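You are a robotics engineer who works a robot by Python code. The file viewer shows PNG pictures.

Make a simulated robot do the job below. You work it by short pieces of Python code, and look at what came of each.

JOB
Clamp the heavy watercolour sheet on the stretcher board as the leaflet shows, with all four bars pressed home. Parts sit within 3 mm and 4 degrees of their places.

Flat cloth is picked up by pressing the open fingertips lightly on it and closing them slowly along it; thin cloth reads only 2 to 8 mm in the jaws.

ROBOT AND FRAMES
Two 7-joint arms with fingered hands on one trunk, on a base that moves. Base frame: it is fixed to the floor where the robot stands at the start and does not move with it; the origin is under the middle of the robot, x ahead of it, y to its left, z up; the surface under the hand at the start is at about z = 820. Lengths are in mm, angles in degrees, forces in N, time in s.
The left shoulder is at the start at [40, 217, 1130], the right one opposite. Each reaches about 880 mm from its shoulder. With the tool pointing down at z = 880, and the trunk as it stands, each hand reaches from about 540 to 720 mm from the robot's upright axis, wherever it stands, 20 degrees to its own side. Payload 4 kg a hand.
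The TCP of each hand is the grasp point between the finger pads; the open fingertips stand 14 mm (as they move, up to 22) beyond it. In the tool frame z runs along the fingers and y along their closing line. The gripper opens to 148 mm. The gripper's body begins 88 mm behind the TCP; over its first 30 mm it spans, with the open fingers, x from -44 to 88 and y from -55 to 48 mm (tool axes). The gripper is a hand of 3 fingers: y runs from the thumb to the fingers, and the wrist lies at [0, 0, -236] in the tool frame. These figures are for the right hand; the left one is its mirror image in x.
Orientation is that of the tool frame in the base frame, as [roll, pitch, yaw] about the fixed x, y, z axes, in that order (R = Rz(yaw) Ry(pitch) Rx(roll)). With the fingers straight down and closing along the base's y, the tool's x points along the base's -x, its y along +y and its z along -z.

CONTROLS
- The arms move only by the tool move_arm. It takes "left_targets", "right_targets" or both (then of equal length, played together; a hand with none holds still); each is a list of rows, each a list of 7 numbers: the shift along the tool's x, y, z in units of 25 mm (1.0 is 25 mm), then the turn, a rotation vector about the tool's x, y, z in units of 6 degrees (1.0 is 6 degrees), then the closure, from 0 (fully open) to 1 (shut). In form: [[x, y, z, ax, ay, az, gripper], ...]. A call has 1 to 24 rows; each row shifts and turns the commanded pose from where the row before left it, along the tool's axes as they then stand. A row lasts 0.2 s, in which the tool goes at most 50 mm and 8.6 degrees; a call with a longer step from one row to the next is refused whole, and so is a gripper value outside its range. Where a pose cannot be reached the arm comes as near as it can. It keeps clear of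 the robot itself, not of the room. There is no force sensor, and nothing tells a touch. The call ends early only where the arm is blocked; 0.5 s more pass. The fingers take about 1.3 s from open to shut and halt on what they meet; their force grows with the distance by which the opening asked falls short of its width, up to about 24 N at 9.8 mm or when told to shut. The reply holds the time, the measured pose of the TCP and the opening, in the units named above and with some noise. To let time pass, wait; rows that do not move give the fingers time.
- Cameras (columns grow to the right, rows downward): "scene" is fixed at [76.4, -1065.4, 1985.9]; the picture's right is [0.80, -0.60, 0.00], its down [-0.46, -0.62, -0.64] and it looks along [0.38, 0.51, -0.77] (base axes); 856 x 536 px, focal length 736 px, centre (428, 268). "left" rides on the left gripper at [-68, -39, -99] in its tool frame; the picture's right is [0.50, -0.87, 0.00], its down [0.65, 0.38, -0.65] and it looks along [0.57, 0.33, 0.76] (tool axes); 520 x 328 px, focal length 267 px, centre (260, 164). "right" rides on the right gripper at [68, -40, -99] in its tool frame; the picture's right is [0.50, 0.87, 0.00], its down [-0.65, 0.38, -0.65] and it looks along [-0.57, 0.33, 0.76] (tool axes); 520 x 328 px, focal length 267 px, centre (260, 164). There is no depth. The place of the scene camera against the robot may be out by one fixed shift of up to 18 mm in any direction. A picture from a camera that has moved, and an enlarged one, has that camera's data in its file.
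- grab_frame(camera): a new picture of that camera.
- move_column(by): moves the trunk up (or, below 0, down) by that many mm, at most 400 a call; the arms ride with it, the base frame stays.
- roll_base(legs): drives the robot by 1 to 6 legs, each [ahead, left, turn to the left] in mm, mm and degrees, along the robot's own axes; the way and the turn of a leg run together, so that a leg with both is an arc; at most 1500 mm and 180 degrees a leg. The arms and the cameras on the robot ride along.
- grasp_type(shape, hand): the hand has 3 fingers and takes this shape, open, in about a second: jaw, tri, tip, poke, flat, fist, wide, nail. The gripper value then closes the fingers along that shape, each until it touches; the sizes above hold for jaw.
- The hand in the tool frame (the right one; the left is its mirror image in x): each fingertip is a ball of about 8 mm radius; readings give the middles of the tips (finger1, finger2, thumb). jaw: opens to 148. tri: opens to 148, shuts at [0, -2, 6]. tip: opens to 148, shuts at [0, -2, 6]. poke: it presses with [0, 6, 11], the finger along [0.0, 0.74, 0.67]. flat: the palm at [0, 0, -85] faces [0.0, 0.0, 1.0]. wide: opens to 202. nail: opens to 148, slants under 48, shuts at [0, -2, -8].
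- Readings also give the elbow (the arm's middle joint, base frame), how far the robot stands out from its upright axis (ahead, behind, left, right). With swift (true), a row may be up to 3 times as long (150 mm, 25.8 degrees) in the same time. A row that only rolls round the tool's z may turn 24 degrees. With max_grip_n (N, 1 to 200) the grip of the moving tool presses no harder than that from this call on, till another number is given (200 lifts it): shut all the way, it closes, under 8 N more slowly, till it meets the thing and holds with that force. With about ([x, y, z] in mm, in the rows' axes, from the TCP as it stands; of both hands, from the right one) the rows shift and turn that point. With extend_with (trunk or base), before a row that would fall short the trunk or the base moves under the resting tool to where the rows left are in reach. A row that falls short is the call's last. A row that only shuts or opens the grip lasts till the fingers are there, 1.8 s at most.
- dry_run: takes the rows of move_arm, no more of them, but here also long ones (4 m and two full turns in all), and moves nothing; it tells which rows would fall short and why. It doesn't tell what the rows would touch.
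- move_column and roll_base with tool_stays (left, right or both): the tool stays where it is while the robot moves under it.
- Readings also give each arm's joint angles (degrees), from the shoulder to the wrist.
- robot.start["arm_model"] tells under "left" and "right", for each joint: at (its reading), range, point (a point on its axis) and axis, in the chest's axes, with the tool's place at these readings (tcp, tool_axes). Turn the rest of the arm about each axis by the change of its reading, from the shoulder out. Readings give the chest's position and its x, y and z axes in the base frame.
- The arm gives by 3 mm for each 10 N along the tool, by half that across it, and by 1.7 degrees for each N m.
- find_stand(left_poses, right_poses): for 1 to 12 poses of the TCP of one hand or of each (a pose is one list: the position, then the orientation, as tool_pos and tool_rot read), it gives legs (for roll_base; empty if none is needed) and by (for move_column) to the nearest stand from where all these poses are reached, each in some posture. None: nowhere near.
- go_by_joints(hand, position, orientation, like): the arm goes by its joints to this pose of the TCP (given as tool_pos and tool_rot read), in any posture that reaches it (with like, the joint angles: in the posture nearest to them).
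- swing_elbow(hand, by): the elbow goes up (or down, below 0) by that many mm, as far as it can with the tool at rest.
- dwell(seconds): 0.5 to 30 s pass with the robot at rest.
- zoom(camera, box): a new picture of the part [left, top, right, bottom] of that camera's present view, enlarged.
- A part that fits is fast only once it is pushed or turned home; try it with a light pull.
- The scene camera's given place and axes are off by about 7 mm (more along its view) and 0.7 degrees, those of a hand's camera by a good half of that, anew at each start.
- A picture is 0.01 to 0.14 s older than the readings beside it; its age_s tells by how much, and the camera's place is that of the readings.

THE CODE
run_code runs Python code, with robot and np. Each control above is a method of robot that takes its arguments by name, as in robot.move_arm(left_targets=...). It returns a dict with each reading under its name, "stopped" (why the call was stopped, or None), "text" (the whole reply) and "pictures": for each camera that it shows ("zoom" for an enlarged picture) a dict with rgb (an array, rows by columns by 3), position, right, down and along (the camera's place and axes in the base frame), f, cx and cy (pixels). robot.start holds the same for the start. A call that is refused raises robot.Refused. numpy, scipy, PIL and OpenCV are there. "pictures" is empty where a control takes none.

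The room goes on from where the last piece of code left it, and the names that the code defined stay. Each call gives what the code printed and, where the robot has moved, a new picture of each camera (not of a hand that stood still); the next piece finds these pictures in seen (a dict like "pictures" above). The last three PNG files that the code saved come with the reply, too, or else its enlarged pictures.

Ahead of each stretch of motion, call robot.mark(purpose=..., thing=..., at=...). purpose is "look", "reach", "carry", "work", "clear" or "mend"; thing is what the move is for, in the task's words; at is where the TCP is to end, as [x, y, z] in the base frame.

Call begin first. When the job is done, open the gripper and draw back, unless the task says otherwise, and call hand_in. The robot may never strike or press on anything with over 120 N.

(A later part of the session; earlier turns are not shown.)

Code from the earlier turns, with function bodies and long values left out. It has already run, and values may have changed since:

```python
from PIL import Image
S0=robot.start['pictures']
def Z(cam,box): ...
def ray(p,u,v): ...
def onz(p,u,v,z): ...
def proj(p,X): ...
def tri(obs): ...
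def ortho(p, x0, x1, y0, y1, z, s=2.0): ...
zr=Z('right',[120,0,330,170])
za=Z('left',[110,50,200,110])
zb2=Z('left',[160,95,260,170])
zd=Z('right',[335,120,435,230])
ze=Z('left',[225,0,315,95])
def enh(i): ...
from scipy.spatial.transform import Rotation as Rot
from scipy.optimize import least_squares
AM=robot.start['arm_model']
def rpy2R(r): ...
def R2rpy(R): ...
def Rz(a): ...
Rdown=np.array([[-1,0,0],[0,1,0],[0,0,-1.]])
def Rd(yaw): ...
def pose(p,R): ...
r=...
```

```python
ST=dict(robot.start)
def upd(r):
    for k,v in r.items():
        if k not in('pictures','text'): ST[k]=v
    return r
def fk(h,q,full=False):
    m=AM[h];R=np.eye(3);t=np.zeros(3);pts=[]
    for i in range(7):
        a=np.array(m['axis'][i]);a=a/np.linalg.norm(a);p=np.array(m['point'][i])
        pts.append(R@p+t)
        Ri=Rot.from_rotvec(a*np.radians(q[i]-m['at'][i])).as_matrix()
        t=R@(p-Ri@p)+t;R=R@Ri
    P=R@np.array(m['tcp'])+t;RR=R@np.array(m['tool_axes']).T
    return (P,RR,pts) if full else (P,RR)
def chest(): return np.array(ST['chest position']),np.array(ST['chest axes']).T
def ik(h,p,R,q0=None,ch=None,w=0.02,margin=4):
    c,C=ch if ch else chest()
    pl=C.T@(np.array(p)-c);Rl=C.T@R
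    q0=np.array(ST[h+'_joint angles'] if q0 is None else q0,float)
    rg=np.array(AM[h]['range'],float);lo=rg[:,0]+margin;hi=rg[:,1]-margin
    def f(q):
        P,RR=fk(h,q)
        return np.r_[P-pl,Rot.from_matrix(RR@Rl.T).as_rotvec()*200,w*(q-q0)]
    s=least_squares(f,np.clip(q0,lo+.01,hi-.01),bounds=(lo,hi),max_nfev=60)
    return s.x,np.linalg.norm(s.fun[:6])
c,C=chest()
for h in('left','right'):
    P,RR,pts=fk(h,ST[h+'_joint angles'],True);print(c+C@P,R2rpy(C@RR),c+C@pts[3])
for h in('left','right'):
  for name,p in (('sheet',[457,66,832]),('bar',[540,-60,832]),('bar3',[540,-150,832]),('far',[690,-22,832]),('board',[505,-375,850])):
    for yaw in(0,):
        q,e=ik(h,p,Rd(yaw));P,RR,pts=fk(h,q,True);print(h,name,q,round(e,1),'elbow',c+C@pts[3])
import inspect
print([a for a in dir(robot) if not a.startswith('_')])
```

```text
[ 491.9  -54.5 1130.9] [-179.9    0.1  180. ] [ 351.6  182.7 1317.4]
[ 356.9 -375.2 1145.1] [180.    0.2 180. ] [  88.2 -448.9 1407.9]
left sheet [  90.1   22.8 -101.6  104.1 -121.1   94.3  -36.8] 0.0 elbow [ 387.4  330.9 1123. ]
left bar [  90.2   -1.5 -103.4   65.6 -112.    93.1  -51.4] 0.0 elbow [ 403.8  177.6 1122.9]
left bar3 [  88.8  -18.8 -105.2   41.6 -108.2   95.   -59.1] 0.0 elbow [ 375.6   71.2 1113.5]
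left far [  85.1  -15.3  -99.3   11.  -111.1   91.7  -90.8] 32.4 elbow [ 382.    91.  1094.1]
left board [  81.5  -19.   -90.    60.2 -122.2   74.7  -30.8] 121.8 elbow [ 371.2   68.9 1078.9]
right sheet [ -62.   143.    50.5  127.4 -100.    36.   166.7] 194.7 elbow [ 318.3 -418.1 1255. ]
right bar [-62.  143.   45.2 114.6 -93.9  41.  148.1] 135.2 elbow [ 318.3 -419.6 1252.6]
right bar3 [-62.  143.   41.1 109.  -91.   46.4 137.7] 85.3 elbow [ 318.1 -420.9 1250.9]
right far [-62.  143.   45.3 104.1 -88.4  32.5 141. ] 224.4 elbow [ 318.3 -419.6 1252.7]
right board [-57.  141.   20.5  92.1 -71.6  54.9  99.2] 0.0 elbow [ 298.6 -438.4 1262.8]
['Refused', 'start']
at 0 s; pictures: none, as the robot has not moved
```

```python
from scipy.spatial.transform import Slerp
from scipy.interpolate import PchipInterpolator
def cur(h): return np.array(ST[h+'_tool_pos'],float),rpy2R(ST[h+'_tool_rot'])
CMD={h:cur(h) for h in('left','right')}
GR={'left':0.0,'right':0.0}
def plan(h,wps,v=40,w=7.5,start=None,g0=None,minrows=1,ease=True):
    """wps: list of (pos,R,grip). Smooth path through them; returns rows and poses."""
    p0,R0=start if start else CMD[h]
    P=[np.array(p0,float)];Rs=[R0];G=[GR[h] if g0 is None else g0]
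    for p,R,g in wps:
        P.append(np.array(P[-1] if p is None else p,float));Rs.append(Rs[-1] if R is None else R);G.append(G[-1] if g is None else g)
    s=[0]
    for i in range(1,len(P)):
        a=np.degrees(Rot.from_matrix(Rs[i-1].T@Rs[i]).magnitude())
        s.append(s[-1]+max(np.linalg.norm(P[i]-P[i-1])/v,a/w,1e-3))
    s=np.array(s);pp=PchipInterpolator(s,np.array(P));sl=Slerp(s,Rot.from_matrix(np.array(Rs)))
    n=max(minrows,int(np.ceil(s[-1]))+(2 if ease and s[-1]>2 else 0))
    while True:
        wt=np.ones(n)
        if ease and n>=4: wt[0]=wt[-1]=0.35; wt[1]=wt[-2]=0.8
        t=np.clip(np.cumsum(wt)/wt.sum()*s[-1],0,s[-1])
        rows=[];ps=[];pc,Rc=P[0],Rs[0];ok=True
        for ti in t:
            pn=pp(ti);Rn=sl(ti).as_matrix()
            d=Rc.T@(pn-pc);rv=np.degrees(Rot.from_matrix(Rc.T@Rn).as_rotvec())
            if np.linalg.norm(d)>49 or np.linalg.norm(rv)>8.5: ok=False
            rows.append([float(x) for x in np.r_[d/25,rv/6,np.clip(np.interp(ti,s,G),0,1)]]);ps.append((pn,Rn));pc,Rc=pn,Rn
        if ok: return rows,ps
        n+=1
def show(r,h):
    p,R=cur(h)
    print(h,'t',r.get('time'),'stop',r.get('stopped'),'pos',p,'err',p-CMD[h][0],'roterr',np.degrees(Rot.from_matrix(R@CMD[h][1].T).as_rotvec()),'w',ST[h+'_width'],'tips',ST[h+'_fingertips'],'q',ST[h+'_joint angles'])
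LOG=[]
def go(h,wps,dry=False,extra=0,kw={},**k):
    rows,ps=plan(h,wps,**k)
    for _ in range(extra): rows.append([0,0,0,0,0,0,rows[-1][6]]);ps.append(ps[-1])
    if dry:
        r=robot.dry_run(**{h+'_targets':rows[:24]});print(len(rows),r['text']);return r
    for i in range(0,len(rows),24):
        r=upd(robot.move_arm(**{h+'_targets':rows[i:i+24]},**kw))
        j=min(i+24,len(rows))-1
        CMD[h]=ps[j];GR[h]=rows[j][6]
        if r.get('stopped'): print('STOP',r['text']);break
    show(r,h);LOG.append((dict(ST),r['pictures']));return r
for yaw in(-85,95,-25,35,155,-145):
    q,e=ik('left',[390,65,900],Rd(yaw));print(yaw,q,e)
r=go('left',[([400,65,930],Rd(-85),0.68)],dry=True)
r=go('left',[([400,65,930],Rd(95),0.68)],dry=True)
```

```text
-85 [ 103.9   23.5 -105.7  119.8 -110.    89.5 -107.6] 0.010022550498628973
95 [  78.4   23.5  -74.3  119.8 -142.5  132.4   50.7] 0.026946981884078992
-25 [  98.8   24.6  -99.3  119.8 -115.5   97.4  -50.4] 0.013826276385608871
35 [  91.    25.2  -89.8  119.8 -124.3  109.7    4.3] 0.021325682631220512
155 [  71.    21.   -65.   119.8 -160.   151.    95.7] 0.03353695862868579
-145 [ 107.5   22.5 -110.1  119.8 -106.3   83.9 -166.1] 0.017078587177628623
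14 every row is in reach
left fingertips at the last pose, as now bent (base frame): [[445.0, 0.0, 925.0], [433.0, 141.0, 925.0], [316.0, 59.0, 925.0]]
15 every row is in reach
left fingertips at the last pose, as now bent (base frame): [[351.0, 134.0, 925.0], [363.0, -7.0, 925.0], [480.0, 74.0, 925.0]]
at 0 s; pictures: scene
```

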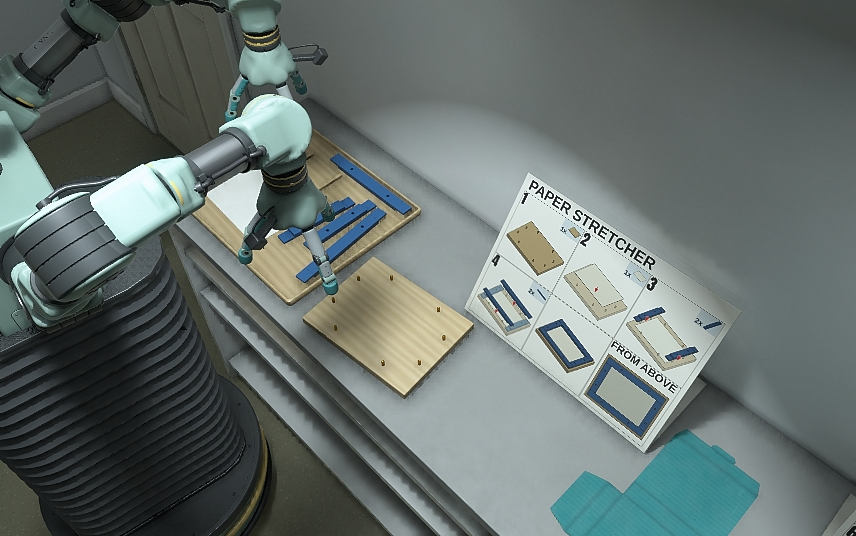

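```python
def go2(wl,wr,dry=False,kw={},**k):
    rl,pl=plan('left',wl,**k);rr,pr=plan('right',wr,**k)
    n=max(len(rl),len(rr))
    rl,pl=plan('left',wl,minrows=n,**k);rr,pr=plan('right',wr,minrows=n,**k)
    assert len(rl)==len(rr)<=24
    if dry:
        r=robot.dry_run(left_targets=rl,right_targets=rr);print(n,r['text']);return r
    r=upd(robot.move_arm(left_targets=rl,right_targets=rr,**kw))
    CMD['left']=pl[-1];CMD['right']=pr[-1];GR['left']=rl[-1][6];GR['right']=rr[-1][6]
    if r.get('stopped'): print('STOP',r['text'])
    show(r,'left');show(r,'right');LOG.append((dict(ST),r['pictures']));return r
for p,yaw in (([200,-540,1000],-40),([170,-520,950],-40),([150,-560,1000],-50)):
    q,e=ik('right',p,Rd(yaw));P,RR,pts=fk('right',q,True);print(q,e,'elbow',c+C@pts[3],proj(S0['scene'],[c+C@pts[3],c+C@pts[5],p]).round())
r=go2([([420,65,940],Rd(-85),0.68)],[([170,-540,980],Rd(-40),0)],dry=True)
```

```text
[ 22.8 136.9 -48.  121.  -75.3  68.4 103.7] 0.01533786789862545 elbow [ -39.3 -482.9 1367.9] [[-19. 357.]
 [249. 348.]
 [279. 437.]]
[ 23.2 136.6 -57.  130.1 -80.3  55.8 113.4] 0.021436420737813714 elbow [ -43.1 -486.1 1363.1] [[-20. 364.]
 [228. 371.]
 [261. 454.]]
[ 28.1 141.4 -58.5 121.1 -73.6  66.6 104.6] 0.01587638947281899 elbow [ -73.5 -464.9 1373.5] [[-63. 359.]
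 [219. 381.]
 [256. 467.]]
14 every row is in reach
left fingertips at the last pose, as now bent (base frame): [[465.0, 0.0, 936.0], [453.0, 141.0, 935.0], [336.0, 60.0, 935.0]]
right fingertips at the last pose, as now bent (base frame): [[140.0, -461.0, 976.0], [249.0, -553.0, 977.0], [115.0, -601.0, 976.0]]
at 0 s; pictures: scene
```

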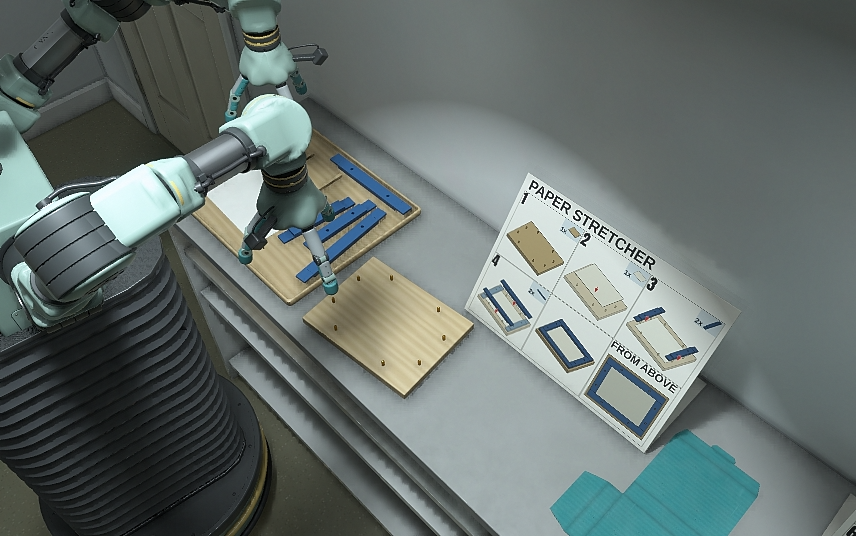

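```python
robot.mark(purpose='reach',thing='watercolour sheet',at=[420,65,930])
r=upd(robot.grasp_type(shape='nail',hand='left'));print(r['text'])
r=go2([([420,65,930],Rd(-85),0.70)],[([170,-540,980],Rd(-40),0)])
print(r['text'])
```

```text
time: 0.9
left_tool_pos: [497.3, -57.2, 1128.5]
left_tool_rot: [179.9, -0.1, -180.0]
left_width: 147.6
left_shape: nail
left_fingertips: [[-70.8, 41.2, 6.8], [71.1, 40.8, 5.4], [0.1, -82.9, 6.2]]
left_joint angles: [121.8, -0.7, -97.8, 64.3, -98.6, 119.4, -65.9]
left_elbow: [354.1, 184.0, 1318.7]
right_tool_pos: [362.2, -376.7, 1141.9]
right_tool_rot: [179.9, -0.1, -179.9]
right_width: 148.1
right_shape: jaw
right_fingertips: [[71.0, 41.6, 5.9], [-71.2, 41.3, 5.8], [0.1, -82.0, 5.4]]
right_joint angles: [-3.9, 139.7, 10.6, 107.5, -69.8, 95.3, 80.7]
right_elbow: [89.0, -447.4, 1409.2]
trunk travel left (down, up): [-300.0, 206.0]
robot x, y, heading: [-2.2, -0.4, 0.2]
stands out: [592.0, 276.0, 276.0, 529.0]
chest position: [3.7, -2.3, 1127.7]
chest axes: [[1.0, 0.0, -0.0038], [0.0, 1.0, 0.0018], [0.0038, -0.0018, 1.0]]
left t 5.1 stop None pos [419.2  66.1 931. ] err [-0.8  1.1  1. ] roterr [-0.   0.1 -0.1] w 46.1 tips [[-26.7, 15.7, -6.9], [26.2, 14.5, -8.9], [-0.4, -30.4, -7.6]] q [106.5, 24.3, -103.5, 114.3, -106.7, 93.0, -115.8]
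right t 5.1 stop None pos [ 169.4 -539.2  982.4] err [-0.6  0.8  2.4] roterr [ 0.1  0.2 -0. ] w 148.1 tips [[71.0, 41.6, 5.9], [-71.2, 41.3, 5.8], [0.1, -82.0, 5.4]] q [43.9, 130.9, -55.8, 125.5, -92.8, 84.5, 105.5]
time: 5.1
left_tool_pos: [419.2, 66.1, 931.0]
left_tool_rot: [-179.9, 0.0, 94.9]
left_width: 46.1
left_shape: nail
left_fingertips: [[-26.7, 15.7, -6.9], [26.2, 14.5, -8.9], [-0.4, -30.4, -7.6]]
left_joint angles: [106.5, 24.3, -103.5, 114.3, -106.7, 93.0, -115.8]
left_elbow: [373.4, 337.1, 1220.0]
right_tool_pos: [169.4, -539.2, 982.4]
right_tool_rot: [-180.0, -0.2, 140.0]
right_width: 148.1
right_shape: jaw
right_fingertips: [[71.0, 41.6, 5.9], [-71.2, 41.3, 5.8], [0.1, -82.0, 5.4]]
right_joint angles: [43.9, 130.9, -55.8, 125.5, -92.8, 84.5, 105.5]
right_elbow: [-102.2, -509.5, 1301.2]
left joints allow a turn about the tool's z of: [50.0, -320.0]
right joints allow a turn about the tool's z of: [70.0, -270.0]
trunk travel left (down, up): [-300.0, 206.0]
robot x, y, heading: [-2.2, -0.4, 0.2]
stands out: [480.0, 276.0, 403.0, 614.0]
chest position: [3.5, -1.7, 1127.5]
chest axes: [[1.0, 0.0, -0.0026], [0.0, 1.0, 0.0015], [0.0026, -0.0015, 1.0]]
at 5 s; pictures: scene, right, left
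```

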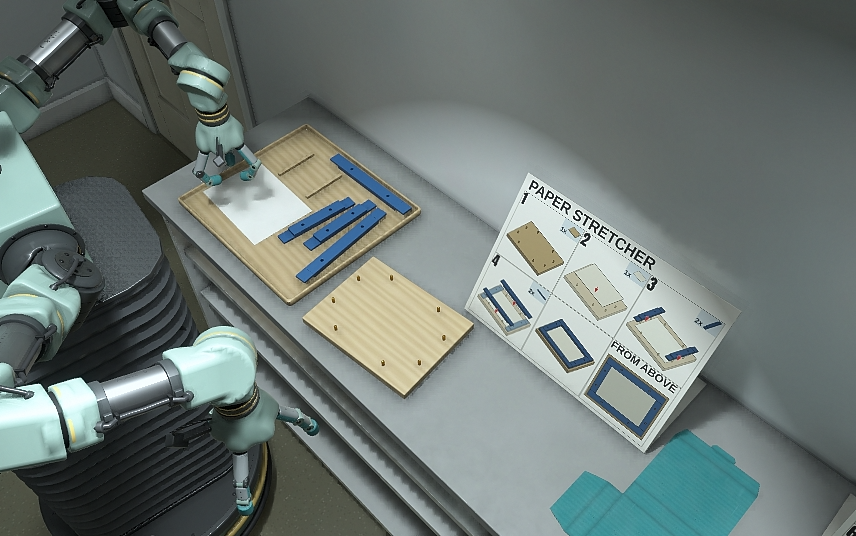

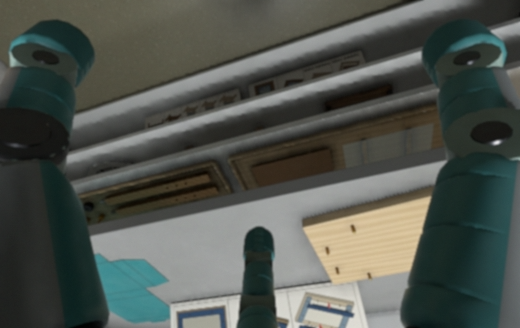

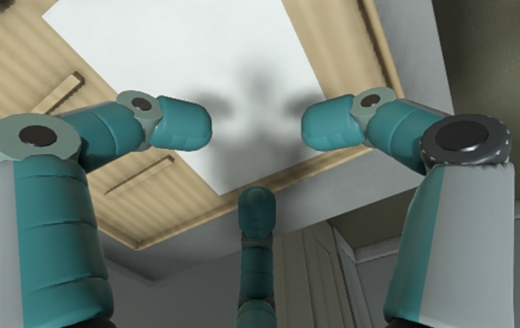

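```python
S1=dict(seen)
f1=Z('scene',[175,120,295,250])
f2=Z('left',[280,70,420,170])
f3=Z('left',[195,165,320,260])
```

```text
at 5 s; pictures: 073_zoom.png, 074_zoom.png, 075_zoom.png
```

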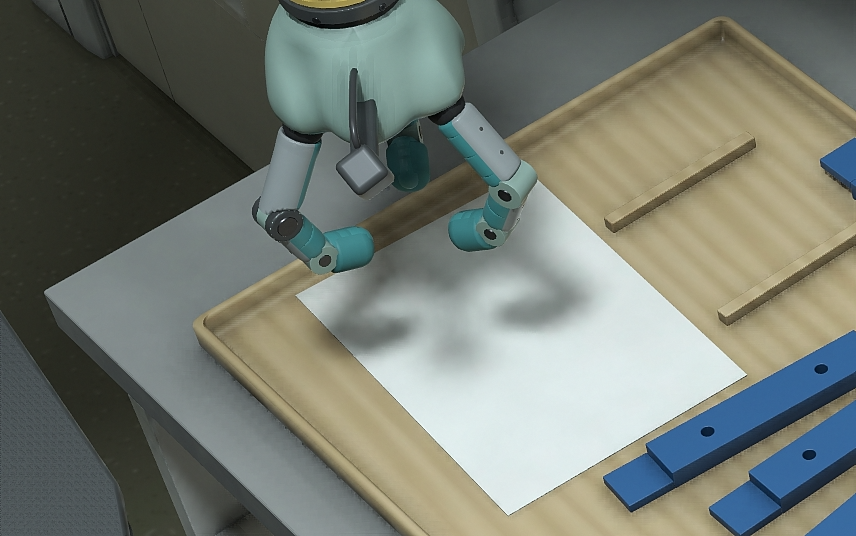

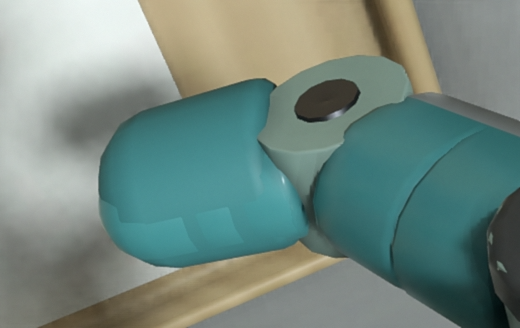

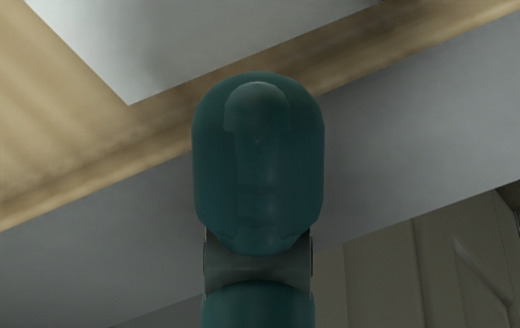

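```python
f4=Z('scene',[185,140,270,195])
f5=Z('left',[140,85,225,160])
f6=Z('scene',[170,115,430,310])
```

```text
at 5 s; pictures: 076_zoom.png, 077_zoom.png, 078_zoom.png
```

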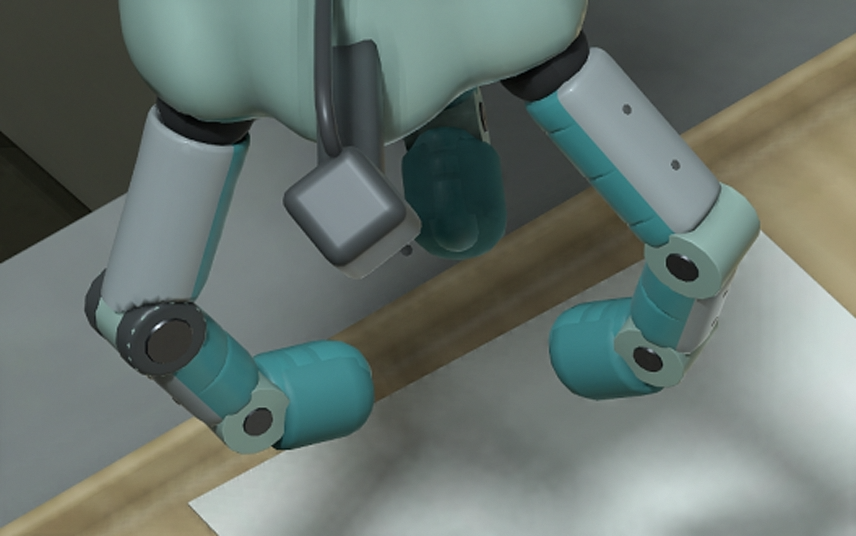

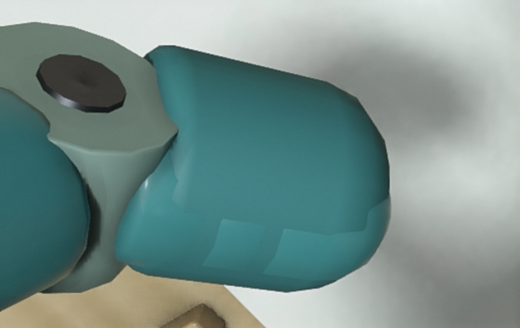

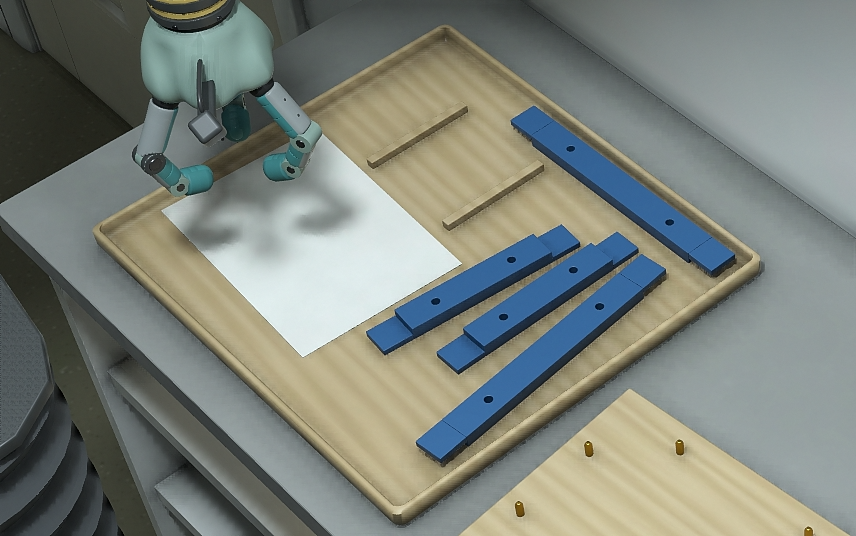

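```python
from PIL import ImageDraw
def tipsW(h,st=None):
    st=st or ST
    p=np.array(st[h+'_tool_pos']);R=rpy2R(st[h+'_tool_rot']);return np.array(st[h+'_fingertips'])@R.T+p
def overlay(p,pts=(),balls=(),lines=(),name='ov.png',k=2):
    im=Image.fromarray(p['rgb']);im=im.resize((im.width*k,im.height*k),Image.BICUBIC);d=ImageDraw.Draw(im)
    for X in pts:
        u,v=proj(p,X)*k;d.line([u-5,v,u+5,v],fill=(255,0,0));d.line([u,v-5,u,v+5],fill=(255,0,0))
    for X,rr in balls:
        u,v=proj(p,X)*k;s=p['f']*k*rr/((np.array(X)-p['position'])@p['along']);d.ellipse([u-s,v-s,u+s,v+s],outline=(255,255,0))
    for L in lines:
        uv=proj(p,np.array(L))*k;d.line([tuple(x) for x in uv],fill=(255,0,255))
    if name: im.save(name)
    return im
T=tipsW('left');print(T)
fl=Z('left',[110,70,410,260])
overlay(fl,T,[(t,8) for t in T],name='a.png')
overlay(f4,T,[(t,8) for t in T],name='b.png',k=1)
e1=Z('scene',[225,215,285,255])
Image.fromarray(e1['rgb']).crop((300,180,560,380)).resize((1300,1000),Image.NEAREST).save('c.png');print(e1['f'])
```

```text
[[437.1  40.8 937.9]
 [431.4  93.4 939.9]
 [389.   63.1 938.7]]
9866.7
at 5 s; pictures: a.png, b.png, c.png
```

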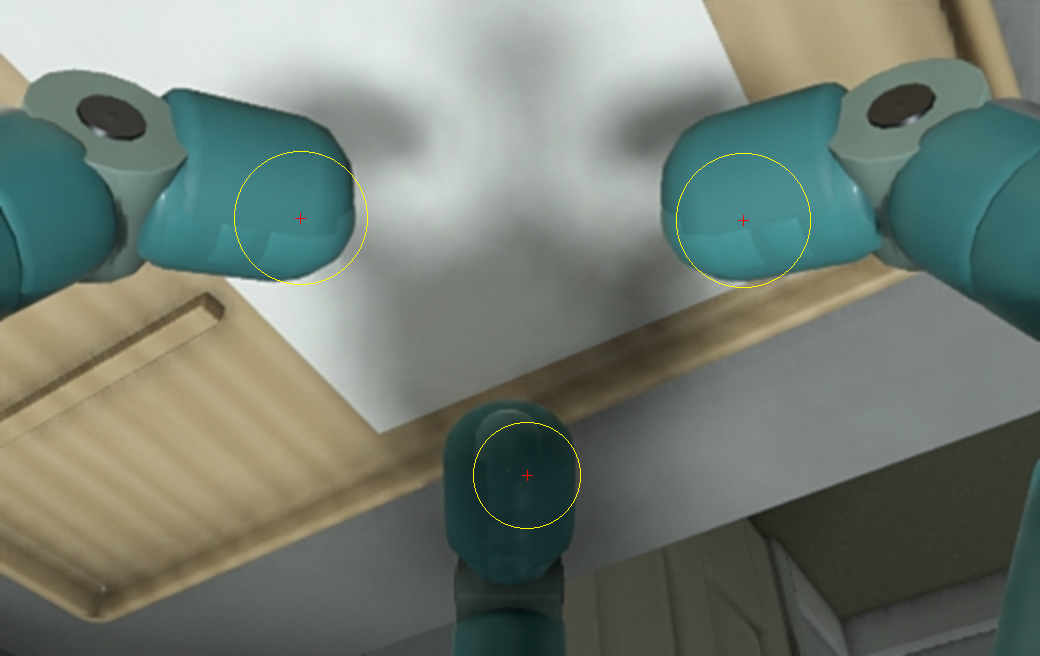

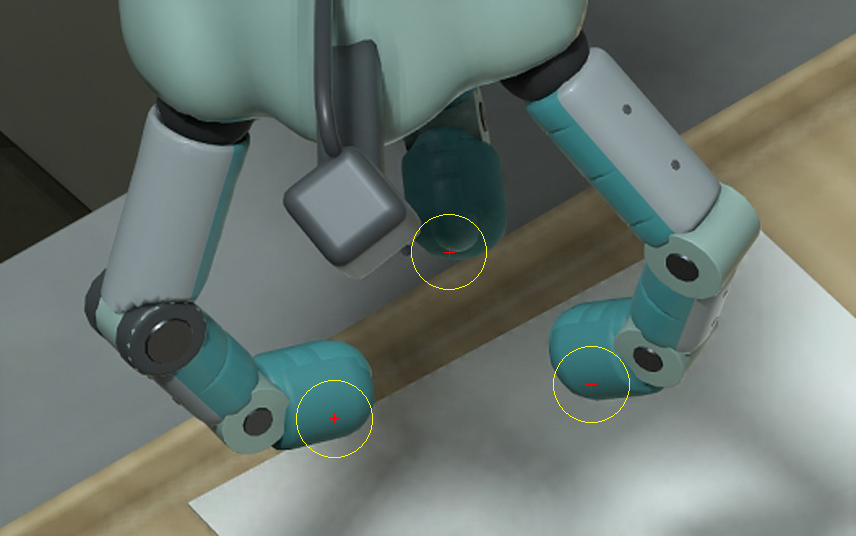

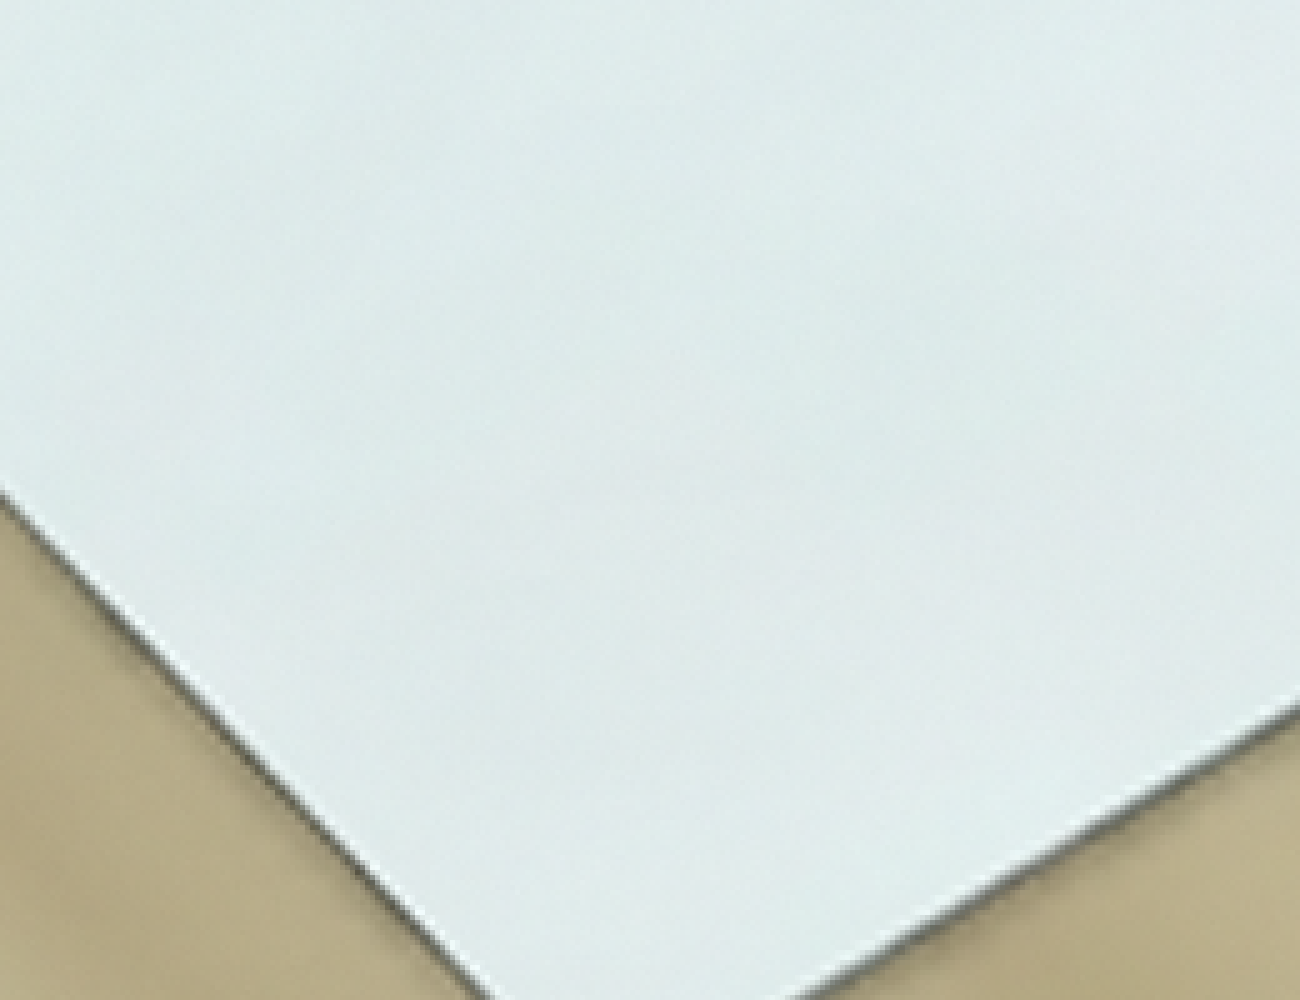

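```python
g1=Z('scene',[270,190,400,290])
g2=Z('scene',[315,145,425,225])
g3=Z('left',[20,0,200,120])
```

```text
at 5 s; pictures: 081_zoom.png, 082_zoom.png, 083_zoom.png
```

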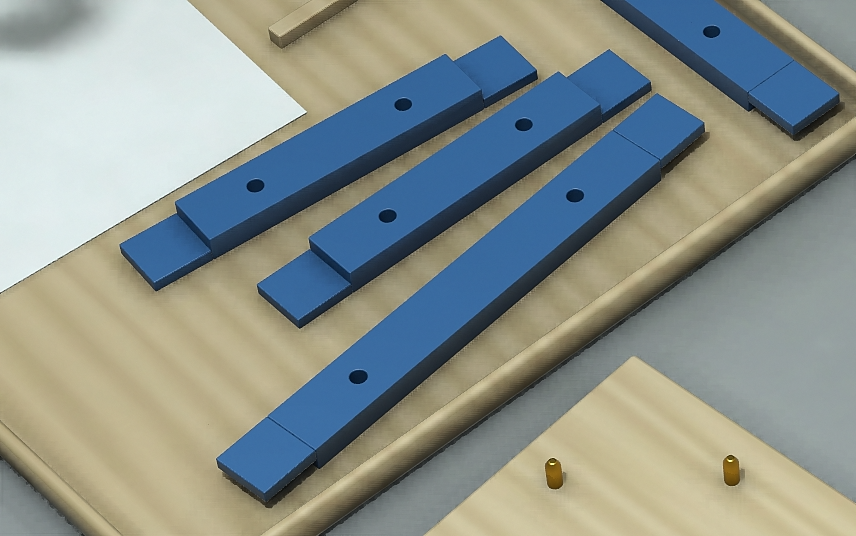

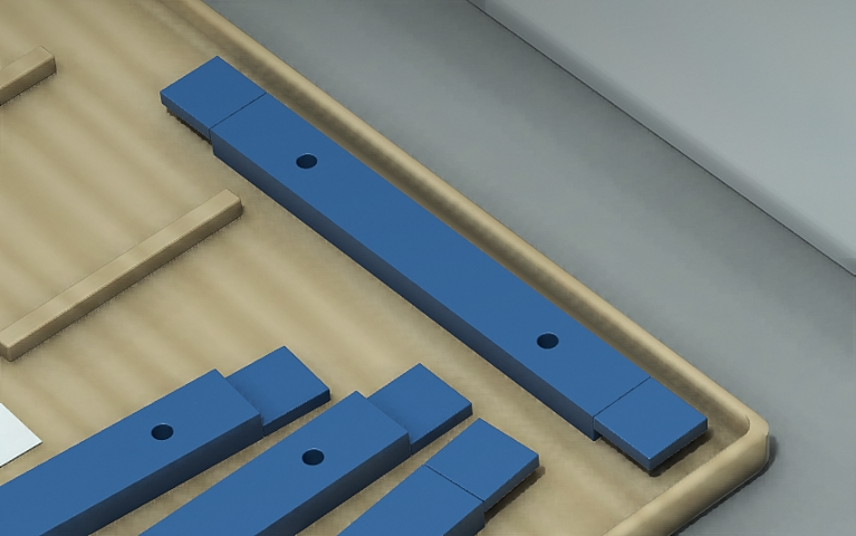

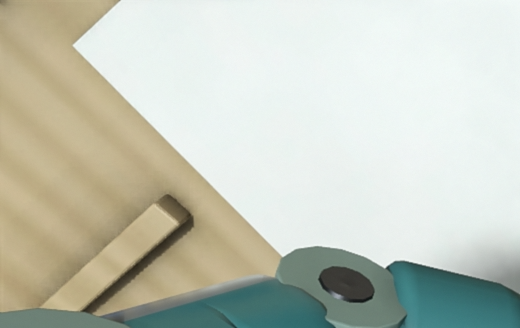

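```python
g4=Z('scene',[298,250,480,400])
g5=Z('right',[290,180,440,295])
```

```text
at 5 s; pictures: 084_zoom.png, 085_zoom.png
```

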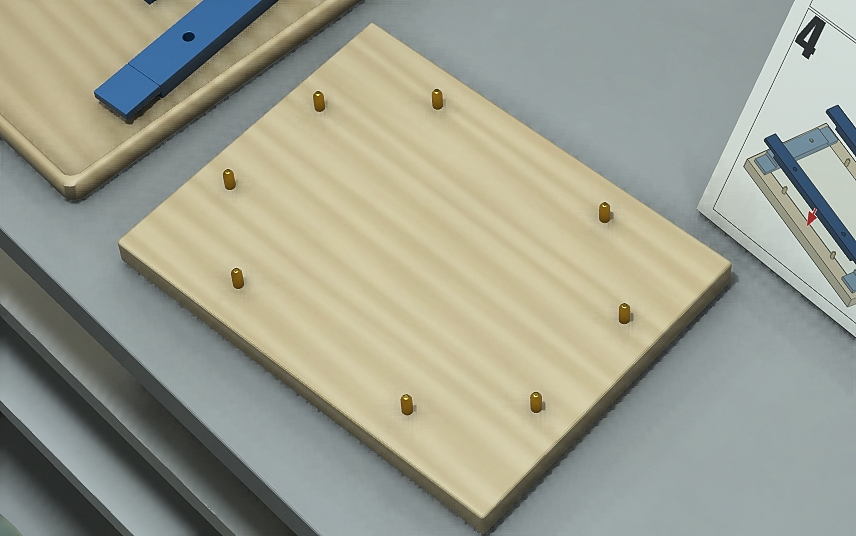

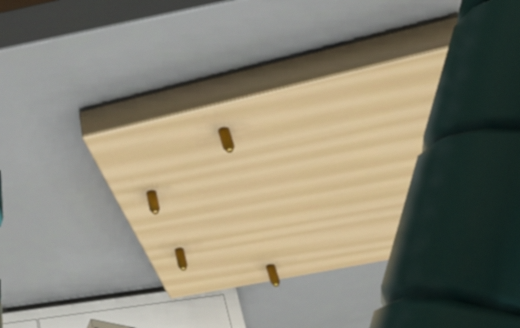

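```python
OBS=[]
def ob(cam,p,d,sig=1.0):
    for k,(u,v) in d.items(): OBS.append((cam,{a:b for a,b in p.items() if a!='rgb'},k,u,v,sig))
ob('scene',g4,dict(NR=(406,397.5),NL=(236.5,270.5),LN=(228.5,172),LF=(318.5,93.5),FL=(437,91.5),FR=(604.5,204.5),RF=(624.5,306),RN=(536,394.5),bnl=(119,242),bfl=(373,23),bfr=(731,265),bnr=(484,518)))
ob('right',zr,dict(NR=(185,70),NL=(346,118),LN=(386,186),LF=(359,253),FL=(296,277),FR=(165,247),RF=(110,191),RN=(112,109),bnl=(438,108),bfl=(358,301),bfr=(91,240)))
ob('right',g5,dict(NR=(229,150),RN=(155,212),RF=(183,268),FR=(275,285),bnr=(83,136),bfr=(171,298)))
ob('scene',g1,dict(s1n=(255.5,185.5),s1f=(403,104),s2n=(387.5,216),s2f=(523.5,124.5),l1n=(358,376.5),l1f=(575,195.5),l2r=(711.5,31.5),pfr=(307,112),lapl=(120,246),lapr=(156,281),slr=(279,37),sll=(269,29)))
ob('scene',g2,dict(l2l=(306,161),l2r=(547.5,341)))
ob('right',zd,dict(s1n=(195,132.5),s1f=(128,197),s2n=(109.5,140),s2f=(58,205),l1n=(85.5,46),l1f=(11.5,180),l2l=(116,307),pnr=(337,20),pfr=(184,177),lapl=(266,74),lapr=(234,57)))
ob('left',ze,dict(s1n=(232,20),pnr=(310,272),lapl=(277,165),lapr=(331,131)))
ob('scene',f1,dict(pnl=(296,295),pnr=(509,515),pfr=(747,376),pfl=(540,180)))
ob('left',za,dict(pfl=(75,151)));ob('left',zb2,dict(pnl=(166,198)))
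ob('left',f3,dict(pfl=(128,105)));ob('left',g3,dict(pfr=(72,45),slr=(156,202),sll=(178,222)),1.5)
ob('scene',f4,dict(kt=(258,422),k1=(648,358),pt=(170,341),p1=(682,267)),2)
ob('left',f2,dict(kt=(327,100)),3);ob('left',f5,dict(k1=(82,82)),3);ob('left',S1['left'],dict(pt=(464,134),p1=(36,137)),1.5)
CAL={c:np.zeros(6) for c in('scene','left','right')}
def cc(cam,p,x=None):
    x=CAL[cam] if x is None else x
    R=np.array([p['right'],p['down'],p['along']],float).T
    U,_,V=np.linalg.svd(R);R=U@V
    R2=R@Rot.from_rotvec(np.radians(x[3:])).as_matrix()
    q=dict(p);q.update(position=np.array(p['position'])+R@x[:3],right=R2[:,0],down=R2[:,1],along=R2[:,2]);return q
PT={}
def BA(extra=None,verbose=True):
    names=sorted({o[2] for o in OBS if sum(1 for q in OBS if q[2]==o[2])>1})
    obs=[o for o in OBS if o[2] in names]
    X0=np.array([tri([(cc(o[0],o[1]),o[3],o[4]) for o in obs if o[2]==n])[0] if n not in PT else PT[n] for n in names])
    cams=list(CAL);pri={'scene':[10]*3+[.5]*3,'left':[2.5]*3+[.35]*3,'right':[2.5]*3+[.35]*3}
    def f(x,det=False):
        cal={c:x[6*i:6*i+6] for i,c in enumerate(cams)};X=dict(zip(names,x[18:].reshape(-1,3)))
        r=[];cache={}
        for cam,p,k,u,v,s in obs:
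            key=(cam,p['f'],p['cx'],p['cy'],tuple(p['position']))
            if key not in cache: cache[key]=cc(cam,p,cal[cam])
            q=cache[key];dist=(X[k]-q['position'])@q['along']
            e=(proj(q,X[k])-[u,v])*dist/p['f']
            r+=list(e/(1 if det else np.hypot(s*dist/p['f'],0.25)))
        if det: return np.array(r).reshape(-1,2)
        for c_ in cams: r+=list(cal[c_]/pri[c_])
        if extra: r+=list(extra(X,cal))
        return np.array(r)
    s=least_squares(f,np.r_[np.concatenate([CAL[c_] for c_ in cams]),X0.ravel()],loss='soft_l1',f_scale=2,x_scale='jac',max_nfev=30)
    for i,c_ in enumerate(cams): CAL[c_]=s.x[6*i:6*i+6]
    PT.update(zip(names,s.x[18:].reshape(-1,3)))
    e=f(s.x,True);cov=np.linalg.inv(s.jac.T@s.jac);sd=np.sqrt(np.diag(cov))
    if verbose:
        for i,c_ in enumerate(cams): print(c_,np.round(CAL[c_],2).tolist(),np.round(sd[6*i:6*i+6],2).tolist())
        for i,n in enumerate(names): print(n,PT[n],sd[18+3*i:21+3*i],[(o[0][0],round(float(np.linalg.norm(ee)),1)) for o,ee in zip(obs,e) if o[2]==n])
def flat(X,cal):
    r=[]
    for grp in (['NR','NL','LN','LF','FL','FR','RF','RN'],['bnl','bfl','bfr','bnr'],['s1n','s1f','s2n','s2f','l1n','l1f','l2l'],['pnl','pnr','pfr','pfl']):
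        z=np.array([X[g][2] for g in grp if g in X]);r+=list((z-z.mean())/0.15)
    return r
BA(flat)
```

```text
scene [0.84, 2.04, -1.76, -0.19, 0.04, -0.41] [5.24, 4.58, 4.11, 0.18, 0.19, 0.22]
left [1.19, -0.15, 0.55, -0.34, -0.22, -0.12] [1.45, 1.62, 1.93, 0.18, 0.22, 0.23]
right [-1.62, 5.14, 2.86, 0.12, -0.28, -0.3] [1.9, 2.01, 2.09, 0.18, 0.18, 0.2]
FL [ 565.3 -297.6  851.9] [2.1 1.9 2.6] [('s', 0.6), ('r', 2.1)]
FR [ 593.3 -414.8  851.9] [2.5 1.8 2.6] [('s', 0.4), ('r', 0.6), ('r', 0.5)]
LF [ 511.9 -260.3  851.9] [1.8 1.7 2.6] [('s', 0.5), ('r', 1.4)]
LN [ 443.7 -276.7  851.9] [1.7 1.5 2.6] [('s', 0.1), ('r', 0.1)]
NL [ 412.9 -334.1  851.9] [1.7 1.4 2.6] [('s', 0.1), ('r', 0.1)]
NR [ 440.8 -450.9  851.9] [2.2 1.4 2.6] [('s', 0.7), ('r', 1.0), ('r', 0.4)]
RF [ 562.5 -472.4  851.9] [2.6 1.7 2.6] [('s', 0.3), ('r', 0.5), ('r', 0.5)]
RN [ 494.3 -488.5  851.9] [2.4 1.6 2.6] [('s', 0.4), ('r', 0.8), ('r', 0.2)]
bfl [ 570.6 -225.1  837.8] [1.9 1.9 2.7] [('s', 0.8), ('r', 2.8)]
bfr [ 630.5 -477.1  837.8] [2.8 1.9 2.7] [('s', 0.9), ('r', 1.0), ('r', 0.5)]
bnl [ 375.9 -272.8  837.8] [1.5 1.4 2.7] [('s', 0.8), ('r', 1.3)]
bnr [ 436.5 -523.5  837.8] [2.4 1.5 2.7] [('s', 0.6), ('r', 0.6)]
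k1 [441.2  18.8 947.7] [1.1 1.5 2.4] [('s', 0.4), ('l', 0.2)]
kt [369.2  55.1 941.5] [0.9 2.  2.7] [('s', 0.5), ('l', 0.4)]
l1f [ 611.2 -121.8  811.8] [2.3 3.6 4.4] [('s', 0.8), ('r', 4.8)]
l1n [ 490.4 -152.   811.8] [1.8 3.2 4.4] [('s', 0.8), ('r', 3.1)]
l2l [690.7  44.1 811.8] [2.5 4.2 4.4] [('s', 0.4), ('r', 3.1)]
l2r [   76.3 -1066.7  1984.4] [1755.8 2750.5 3260.2] [('s', 0.0), ('s', 0.0)]
lapl [444.8 -49.  825.7] [0.9 0.8 2.6] [('s', 0.4), ('r', 1.9), ('l', 0.4)]
lapr [446.3 -74.8 827. ] [0.9 0.8 2.6] [('s', 0.7), ('r', 3.0), ('l', 0.1)]
p1 [448.5   6.3 978.6] [1.2 1.5 2.3] [('s', 0.4), ('l', 0.3)]
pfl [525.4 181.  823.6] [1.  0.8 2.4] [('s', 8.5), ('l', 0.1), ('l', 0.6)]
pfr [542.4 -28.4 823.7] [1.  1.1 2.4] [('s', 0.5), ('r', 3.3), ('s', 0.2), ('l', 0.4)]
pnl [378.2 168.6 823.6] [1.  1.  2.4] [('s', 0.7), ('l', 0.3)]
pnr [394.6 -40.2 823.6] [0.9 0.9 2.4] [('r', 2.3), ('l', 1.0), ('s', 0.7)]
pt [355.8  52.3 974.2] [1.  1.9 2.4] [('s', 0.1), ('l', 0.1)]
s1f [582.4 -37.  811.8] [2.1 3.7 4.4] [('s', 0.6), ('r', 2.0)]
s1n [508.3 -42.2 811.9] [1.7 3.7 4.4] [('s', 1.7), ('r', 2.1), ('l', 18.8)]
s2f [615.9 -76.3 811.8] [2.3 3.7 4.4] [('s', 0.7), ('r', 3.2)]
s2n [544.5 -86.5 811.8] [2.  3.5 4.4] [('s', 0.7), ('r', 2.5)]
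sll [551.9  15.9 830.3] [1.2 1.2 2.6] [('s', 0.2), ('l', 0.2)]
slr [552.6   9.1 830.6] [1.2 1.2 2.5] [('s', 0.3), ('l', 0.4)]
at 5 s; pictures: none, as the robot has not moved
```

```python
OBS[:]=[o for o in OBS if o[2]!='l2r' and not(o[2]=='pfl' and o[0]=='scene')]
for k in list(PT):
    if k[:2] in('s1','s2','l1','l2'): PT[k]=PT[k]*[1,1,0]+[-6,-18,834]
BA(flat);
```

```text
scene [8.0, -2.95, -2.71, -0.41, -0.18, -0.35] [5.2, 4.2, 3.89, 0.17, 0.19, 0.19]
left [1.07, -0.55, 0.99, -0.24, -0.08, -0.32] [1.39, 1.54, 1.86, 0.17, 0.21, 0.23]
right [-0.59, 3.8, 1.56, -0.11, -0.7, -0.26] [1.84, 1.81, 1.74, 0.17, 0.17, 0.16]
FL [ 566.2 -299.5  852. ] [1.8 1.5 2.3] [('s', 0.4), ('r', 1.4)]
FR [ 594.4 -417.   852. ] [2.2 1.5 2.3] [('s', 0.6), ('r', 0.3), ('r', 0.5)]
LF [ 512.9 -262.   852. ] [1.6 1.4 2.3] [('s', 0.3), ('r', 0.9)]
LN [ 444.7 -278.3  852. ] [1.5 1.2 2.3] [('s', 0.1), ('r', 0.2)]
NL [ 413.8 -335.6  852. ] [1.5 1.2 2.3] [('s', 0.1), ('r', 0.1)]
NR [ 441.6 -452.6  852. ] [1.9 1.2 2.3] [('s', 0.4), ('r', 0.6), ('r', 0.2)]
RF [ 563.6 -474.5  852. ] [2.2 1.4 2.3] [('s', 0.1), ('r', 0.0), ('r', 0.2)]
RN [ 495.3 -490.5  852. ] [2.1 1.3 2.3] [('s', 0.2), ('r', 0.2), ('r', 0.2)]
bfl [ 571.2 -227.3  838.2] [1.7 1.5 2.4] [('s', 0.5), ('r', 1.7)]
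bfr [ 631.3 -479.6  838.3] [2.4 1.5 2.4] [('s', 0.6), ('r', 0.6), ('r', 0.7)]
bnl [ 376.7 -274.4  838.3] [1.3 1.1 2.4] [('s', 0.7), ('r', 1.1)]
bnr [ 437.3 -525.4  838.2] [2.1 1.3 2.4] [('s', 0.4), ('r', 0.4)]
k1 [442.5  19.4 945.4] [1.  1.4 2.3] [('s', 0.0), ('l', 0.0)]
kt [369.5  53.4 942.5] [0.8 1.9 2.6] [('s', 0.1), ('l', 0.1)]
l1f [ 601.2 -141.   833.4] [1.3 1.2 2.5] [('s', 0.2), ('r', 0.7)]
l1n [ 483.4 -169.6  833.4] [1.1 0.9 2.5] [('s', 0.1), ('r', 0.2)]
l2l [678.8  21.2 833.4] [1.4 1.5 2.5] [('s', 0.1), ('r', 0.2)]
lapl [445.7 -49.9 825.2] [0.9 0.8 2.4] [('s', 0.1), ('r', 0.3), ('l', 0.0)]
lapr [447.2 -75.6 825.9] [0.9 0.8 2.5] [('s', 0.6), ('r', 2.0), ('l', 0.5)]
p1 [450.1   6.7 976.8] [1.1 1.5 2.2] [('s', 0.3), ('l', 0.2)]
pfl [524.8 181.9 822.1] [0.9 0.8 2.3] [('l', 0.3), ('l', 0.4)]
pfr [543.5 -28.4 822.1] [1.  1.1 2.3] [('s', 0.1), ('r', 1.4), ('s', 0.6), ('l', 0.1)]
pnl [377.9 168.2 822.1] [0.9 0.9 2.3] [('s', 0.2), ('l', 0.1)]
pnr [395.6 -40.7 822.1] [0.8 0.8 2.3] [('r', 0.4), ('l', 0.3), ('s', 0.2)]
pt [356.6  50.4 975.1] [0.9 1.9 2.3] [('s', 0.1), ('l', 0.1)]
s1f [572.8 -57.7 833.4] [1.2 1.1 2.5] [('s', 0.1), ('r', 0.3)]
s1n [502.4 -60.6 833.4] [1.  0.7 2.5] [('s', 0.3), ('r', 0.3), ('l', 0.2)]
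s2f [605.6 -96.3 833.4] [1.3 1.2 2.5] [('s', 0.1), ('r', 0.3)]
s2n [ 535.9 -106.   833.4] [1.2 1.  2.5] [('s', 0.3), ('r', 0.7)]
sll [553.   16.3 827.9] [1.1 1.1 2.4] [('s', 0.1), ('l', 0.1)]
slr [553.7   9.4 828.3] [1.1 1.1 2.4] [('s', 0.2), ('l', 0.2)]
at 5 s; pictures: none, as the robot has not moved
```

```python
def Sx(p,u,v,z): return onz(cc('scene',p),u,v,z)
def Lx(p,u,v,z): return onz(cc('left',p),u,v,z)
print('left slat end',Sx(f1,605,219,828),Sx(f1,614,226,828))
print('near rim inner base (L0)',Lx(zb2,240,268,821.4),Lx(zb2,518,92,821.4), 'top inner',Lx(zb2,238,289,831),Lx(zb2,518,113,831))
print('left rim base',Lx(zb2,0,50,821.4),Lx(zb2,240,272,821.4),Lx(za,0,128,821.4))
im=ortho(cc('scene',f6),300,740,-230,210,821.4,2.4);Image.fromarray(im).save('a.png')
```

```text
left slat end [539.3 114.8 828. ] [540.6 107.  828. ]
near rim inner base (L0) [330.7 165.1 821.4] [348.5  12.8 821.4] top inner [327.  167.1 831. ] [345.3  14.8 831. ]
left rim base [464.7 178.8 821.4] [328.8 166.5 821.4] [540.2 195.2 821.4]
at 5 s; pictures: a.png
```

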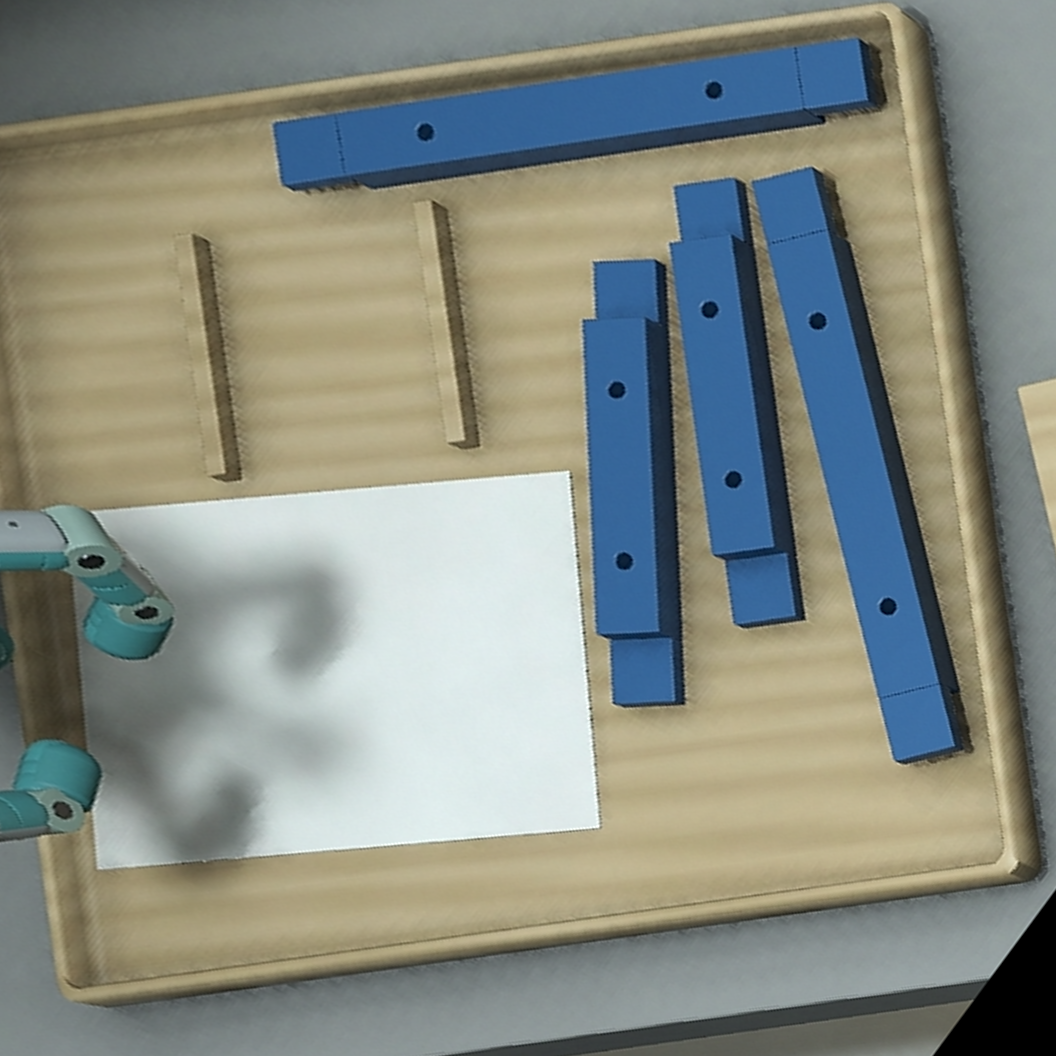

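```python
ya=4.95;n=np.array([np.cos(np.radians(ya)),np.sin(np.radians(ya)),0]);t_=np.array([-n[1],n[0],0]);ez=np.array([0,0,1.])
M=(PT['pnl']+PT['pnr'])/2
def Rax(a,deg): return Rot.from_rotvec(np.array(a,float)/np.linalg.norm(a)*np.radians(deg)).as_matrix()
R5=Rax(t_,-5)@Rd(ya-90)
th=np.array([-0.4,-30.4,-7.6])
ERR={'left':cur('left')[0]-CMD['left'][0]}
def tcp_for(tipW,R,tip=th): return np.array(tipW)-R@tip
tw=M-10.5*n;tw[2]=821.4+12+5
p=tcp_for(tw,R5)-ERR['left'];print(p)
robot.mark(purpose='reach',thing='watercolour sheet',at=p.tolist())
r=go('left',[(p+[0,0,30],R5,None),(p,R5,None)],v=25)
print(tipsW('left'),tw)
h1=Z('left',[270,60,430,180]);h2=Z('scene',[195,170,275,230])
```

```text
[407.9  64.8 832.5]
left t 6.9 stop None pos [407.   67.1 831.7] err [-0.9  2.3 -0.8] roterr [-0.1 -0.  -0.1] w 46.1 tips [[-26.7, 15.7, -6.9], [26.2, 14.5, -8.9], [-0.4, -30.4, -7.6]] q [97.0, 22.6, -110.7, 120.6, -123.9, 85.8, -100.9]
[[424.2  41.8 840. ]
 [418.4  94.4 841.8]
 [376.2  64.1 836.6]] [376.3  62.8 838.4]
at 7 s; pictures: scene, left, 087_zoom.png, 088_zoom.png
```

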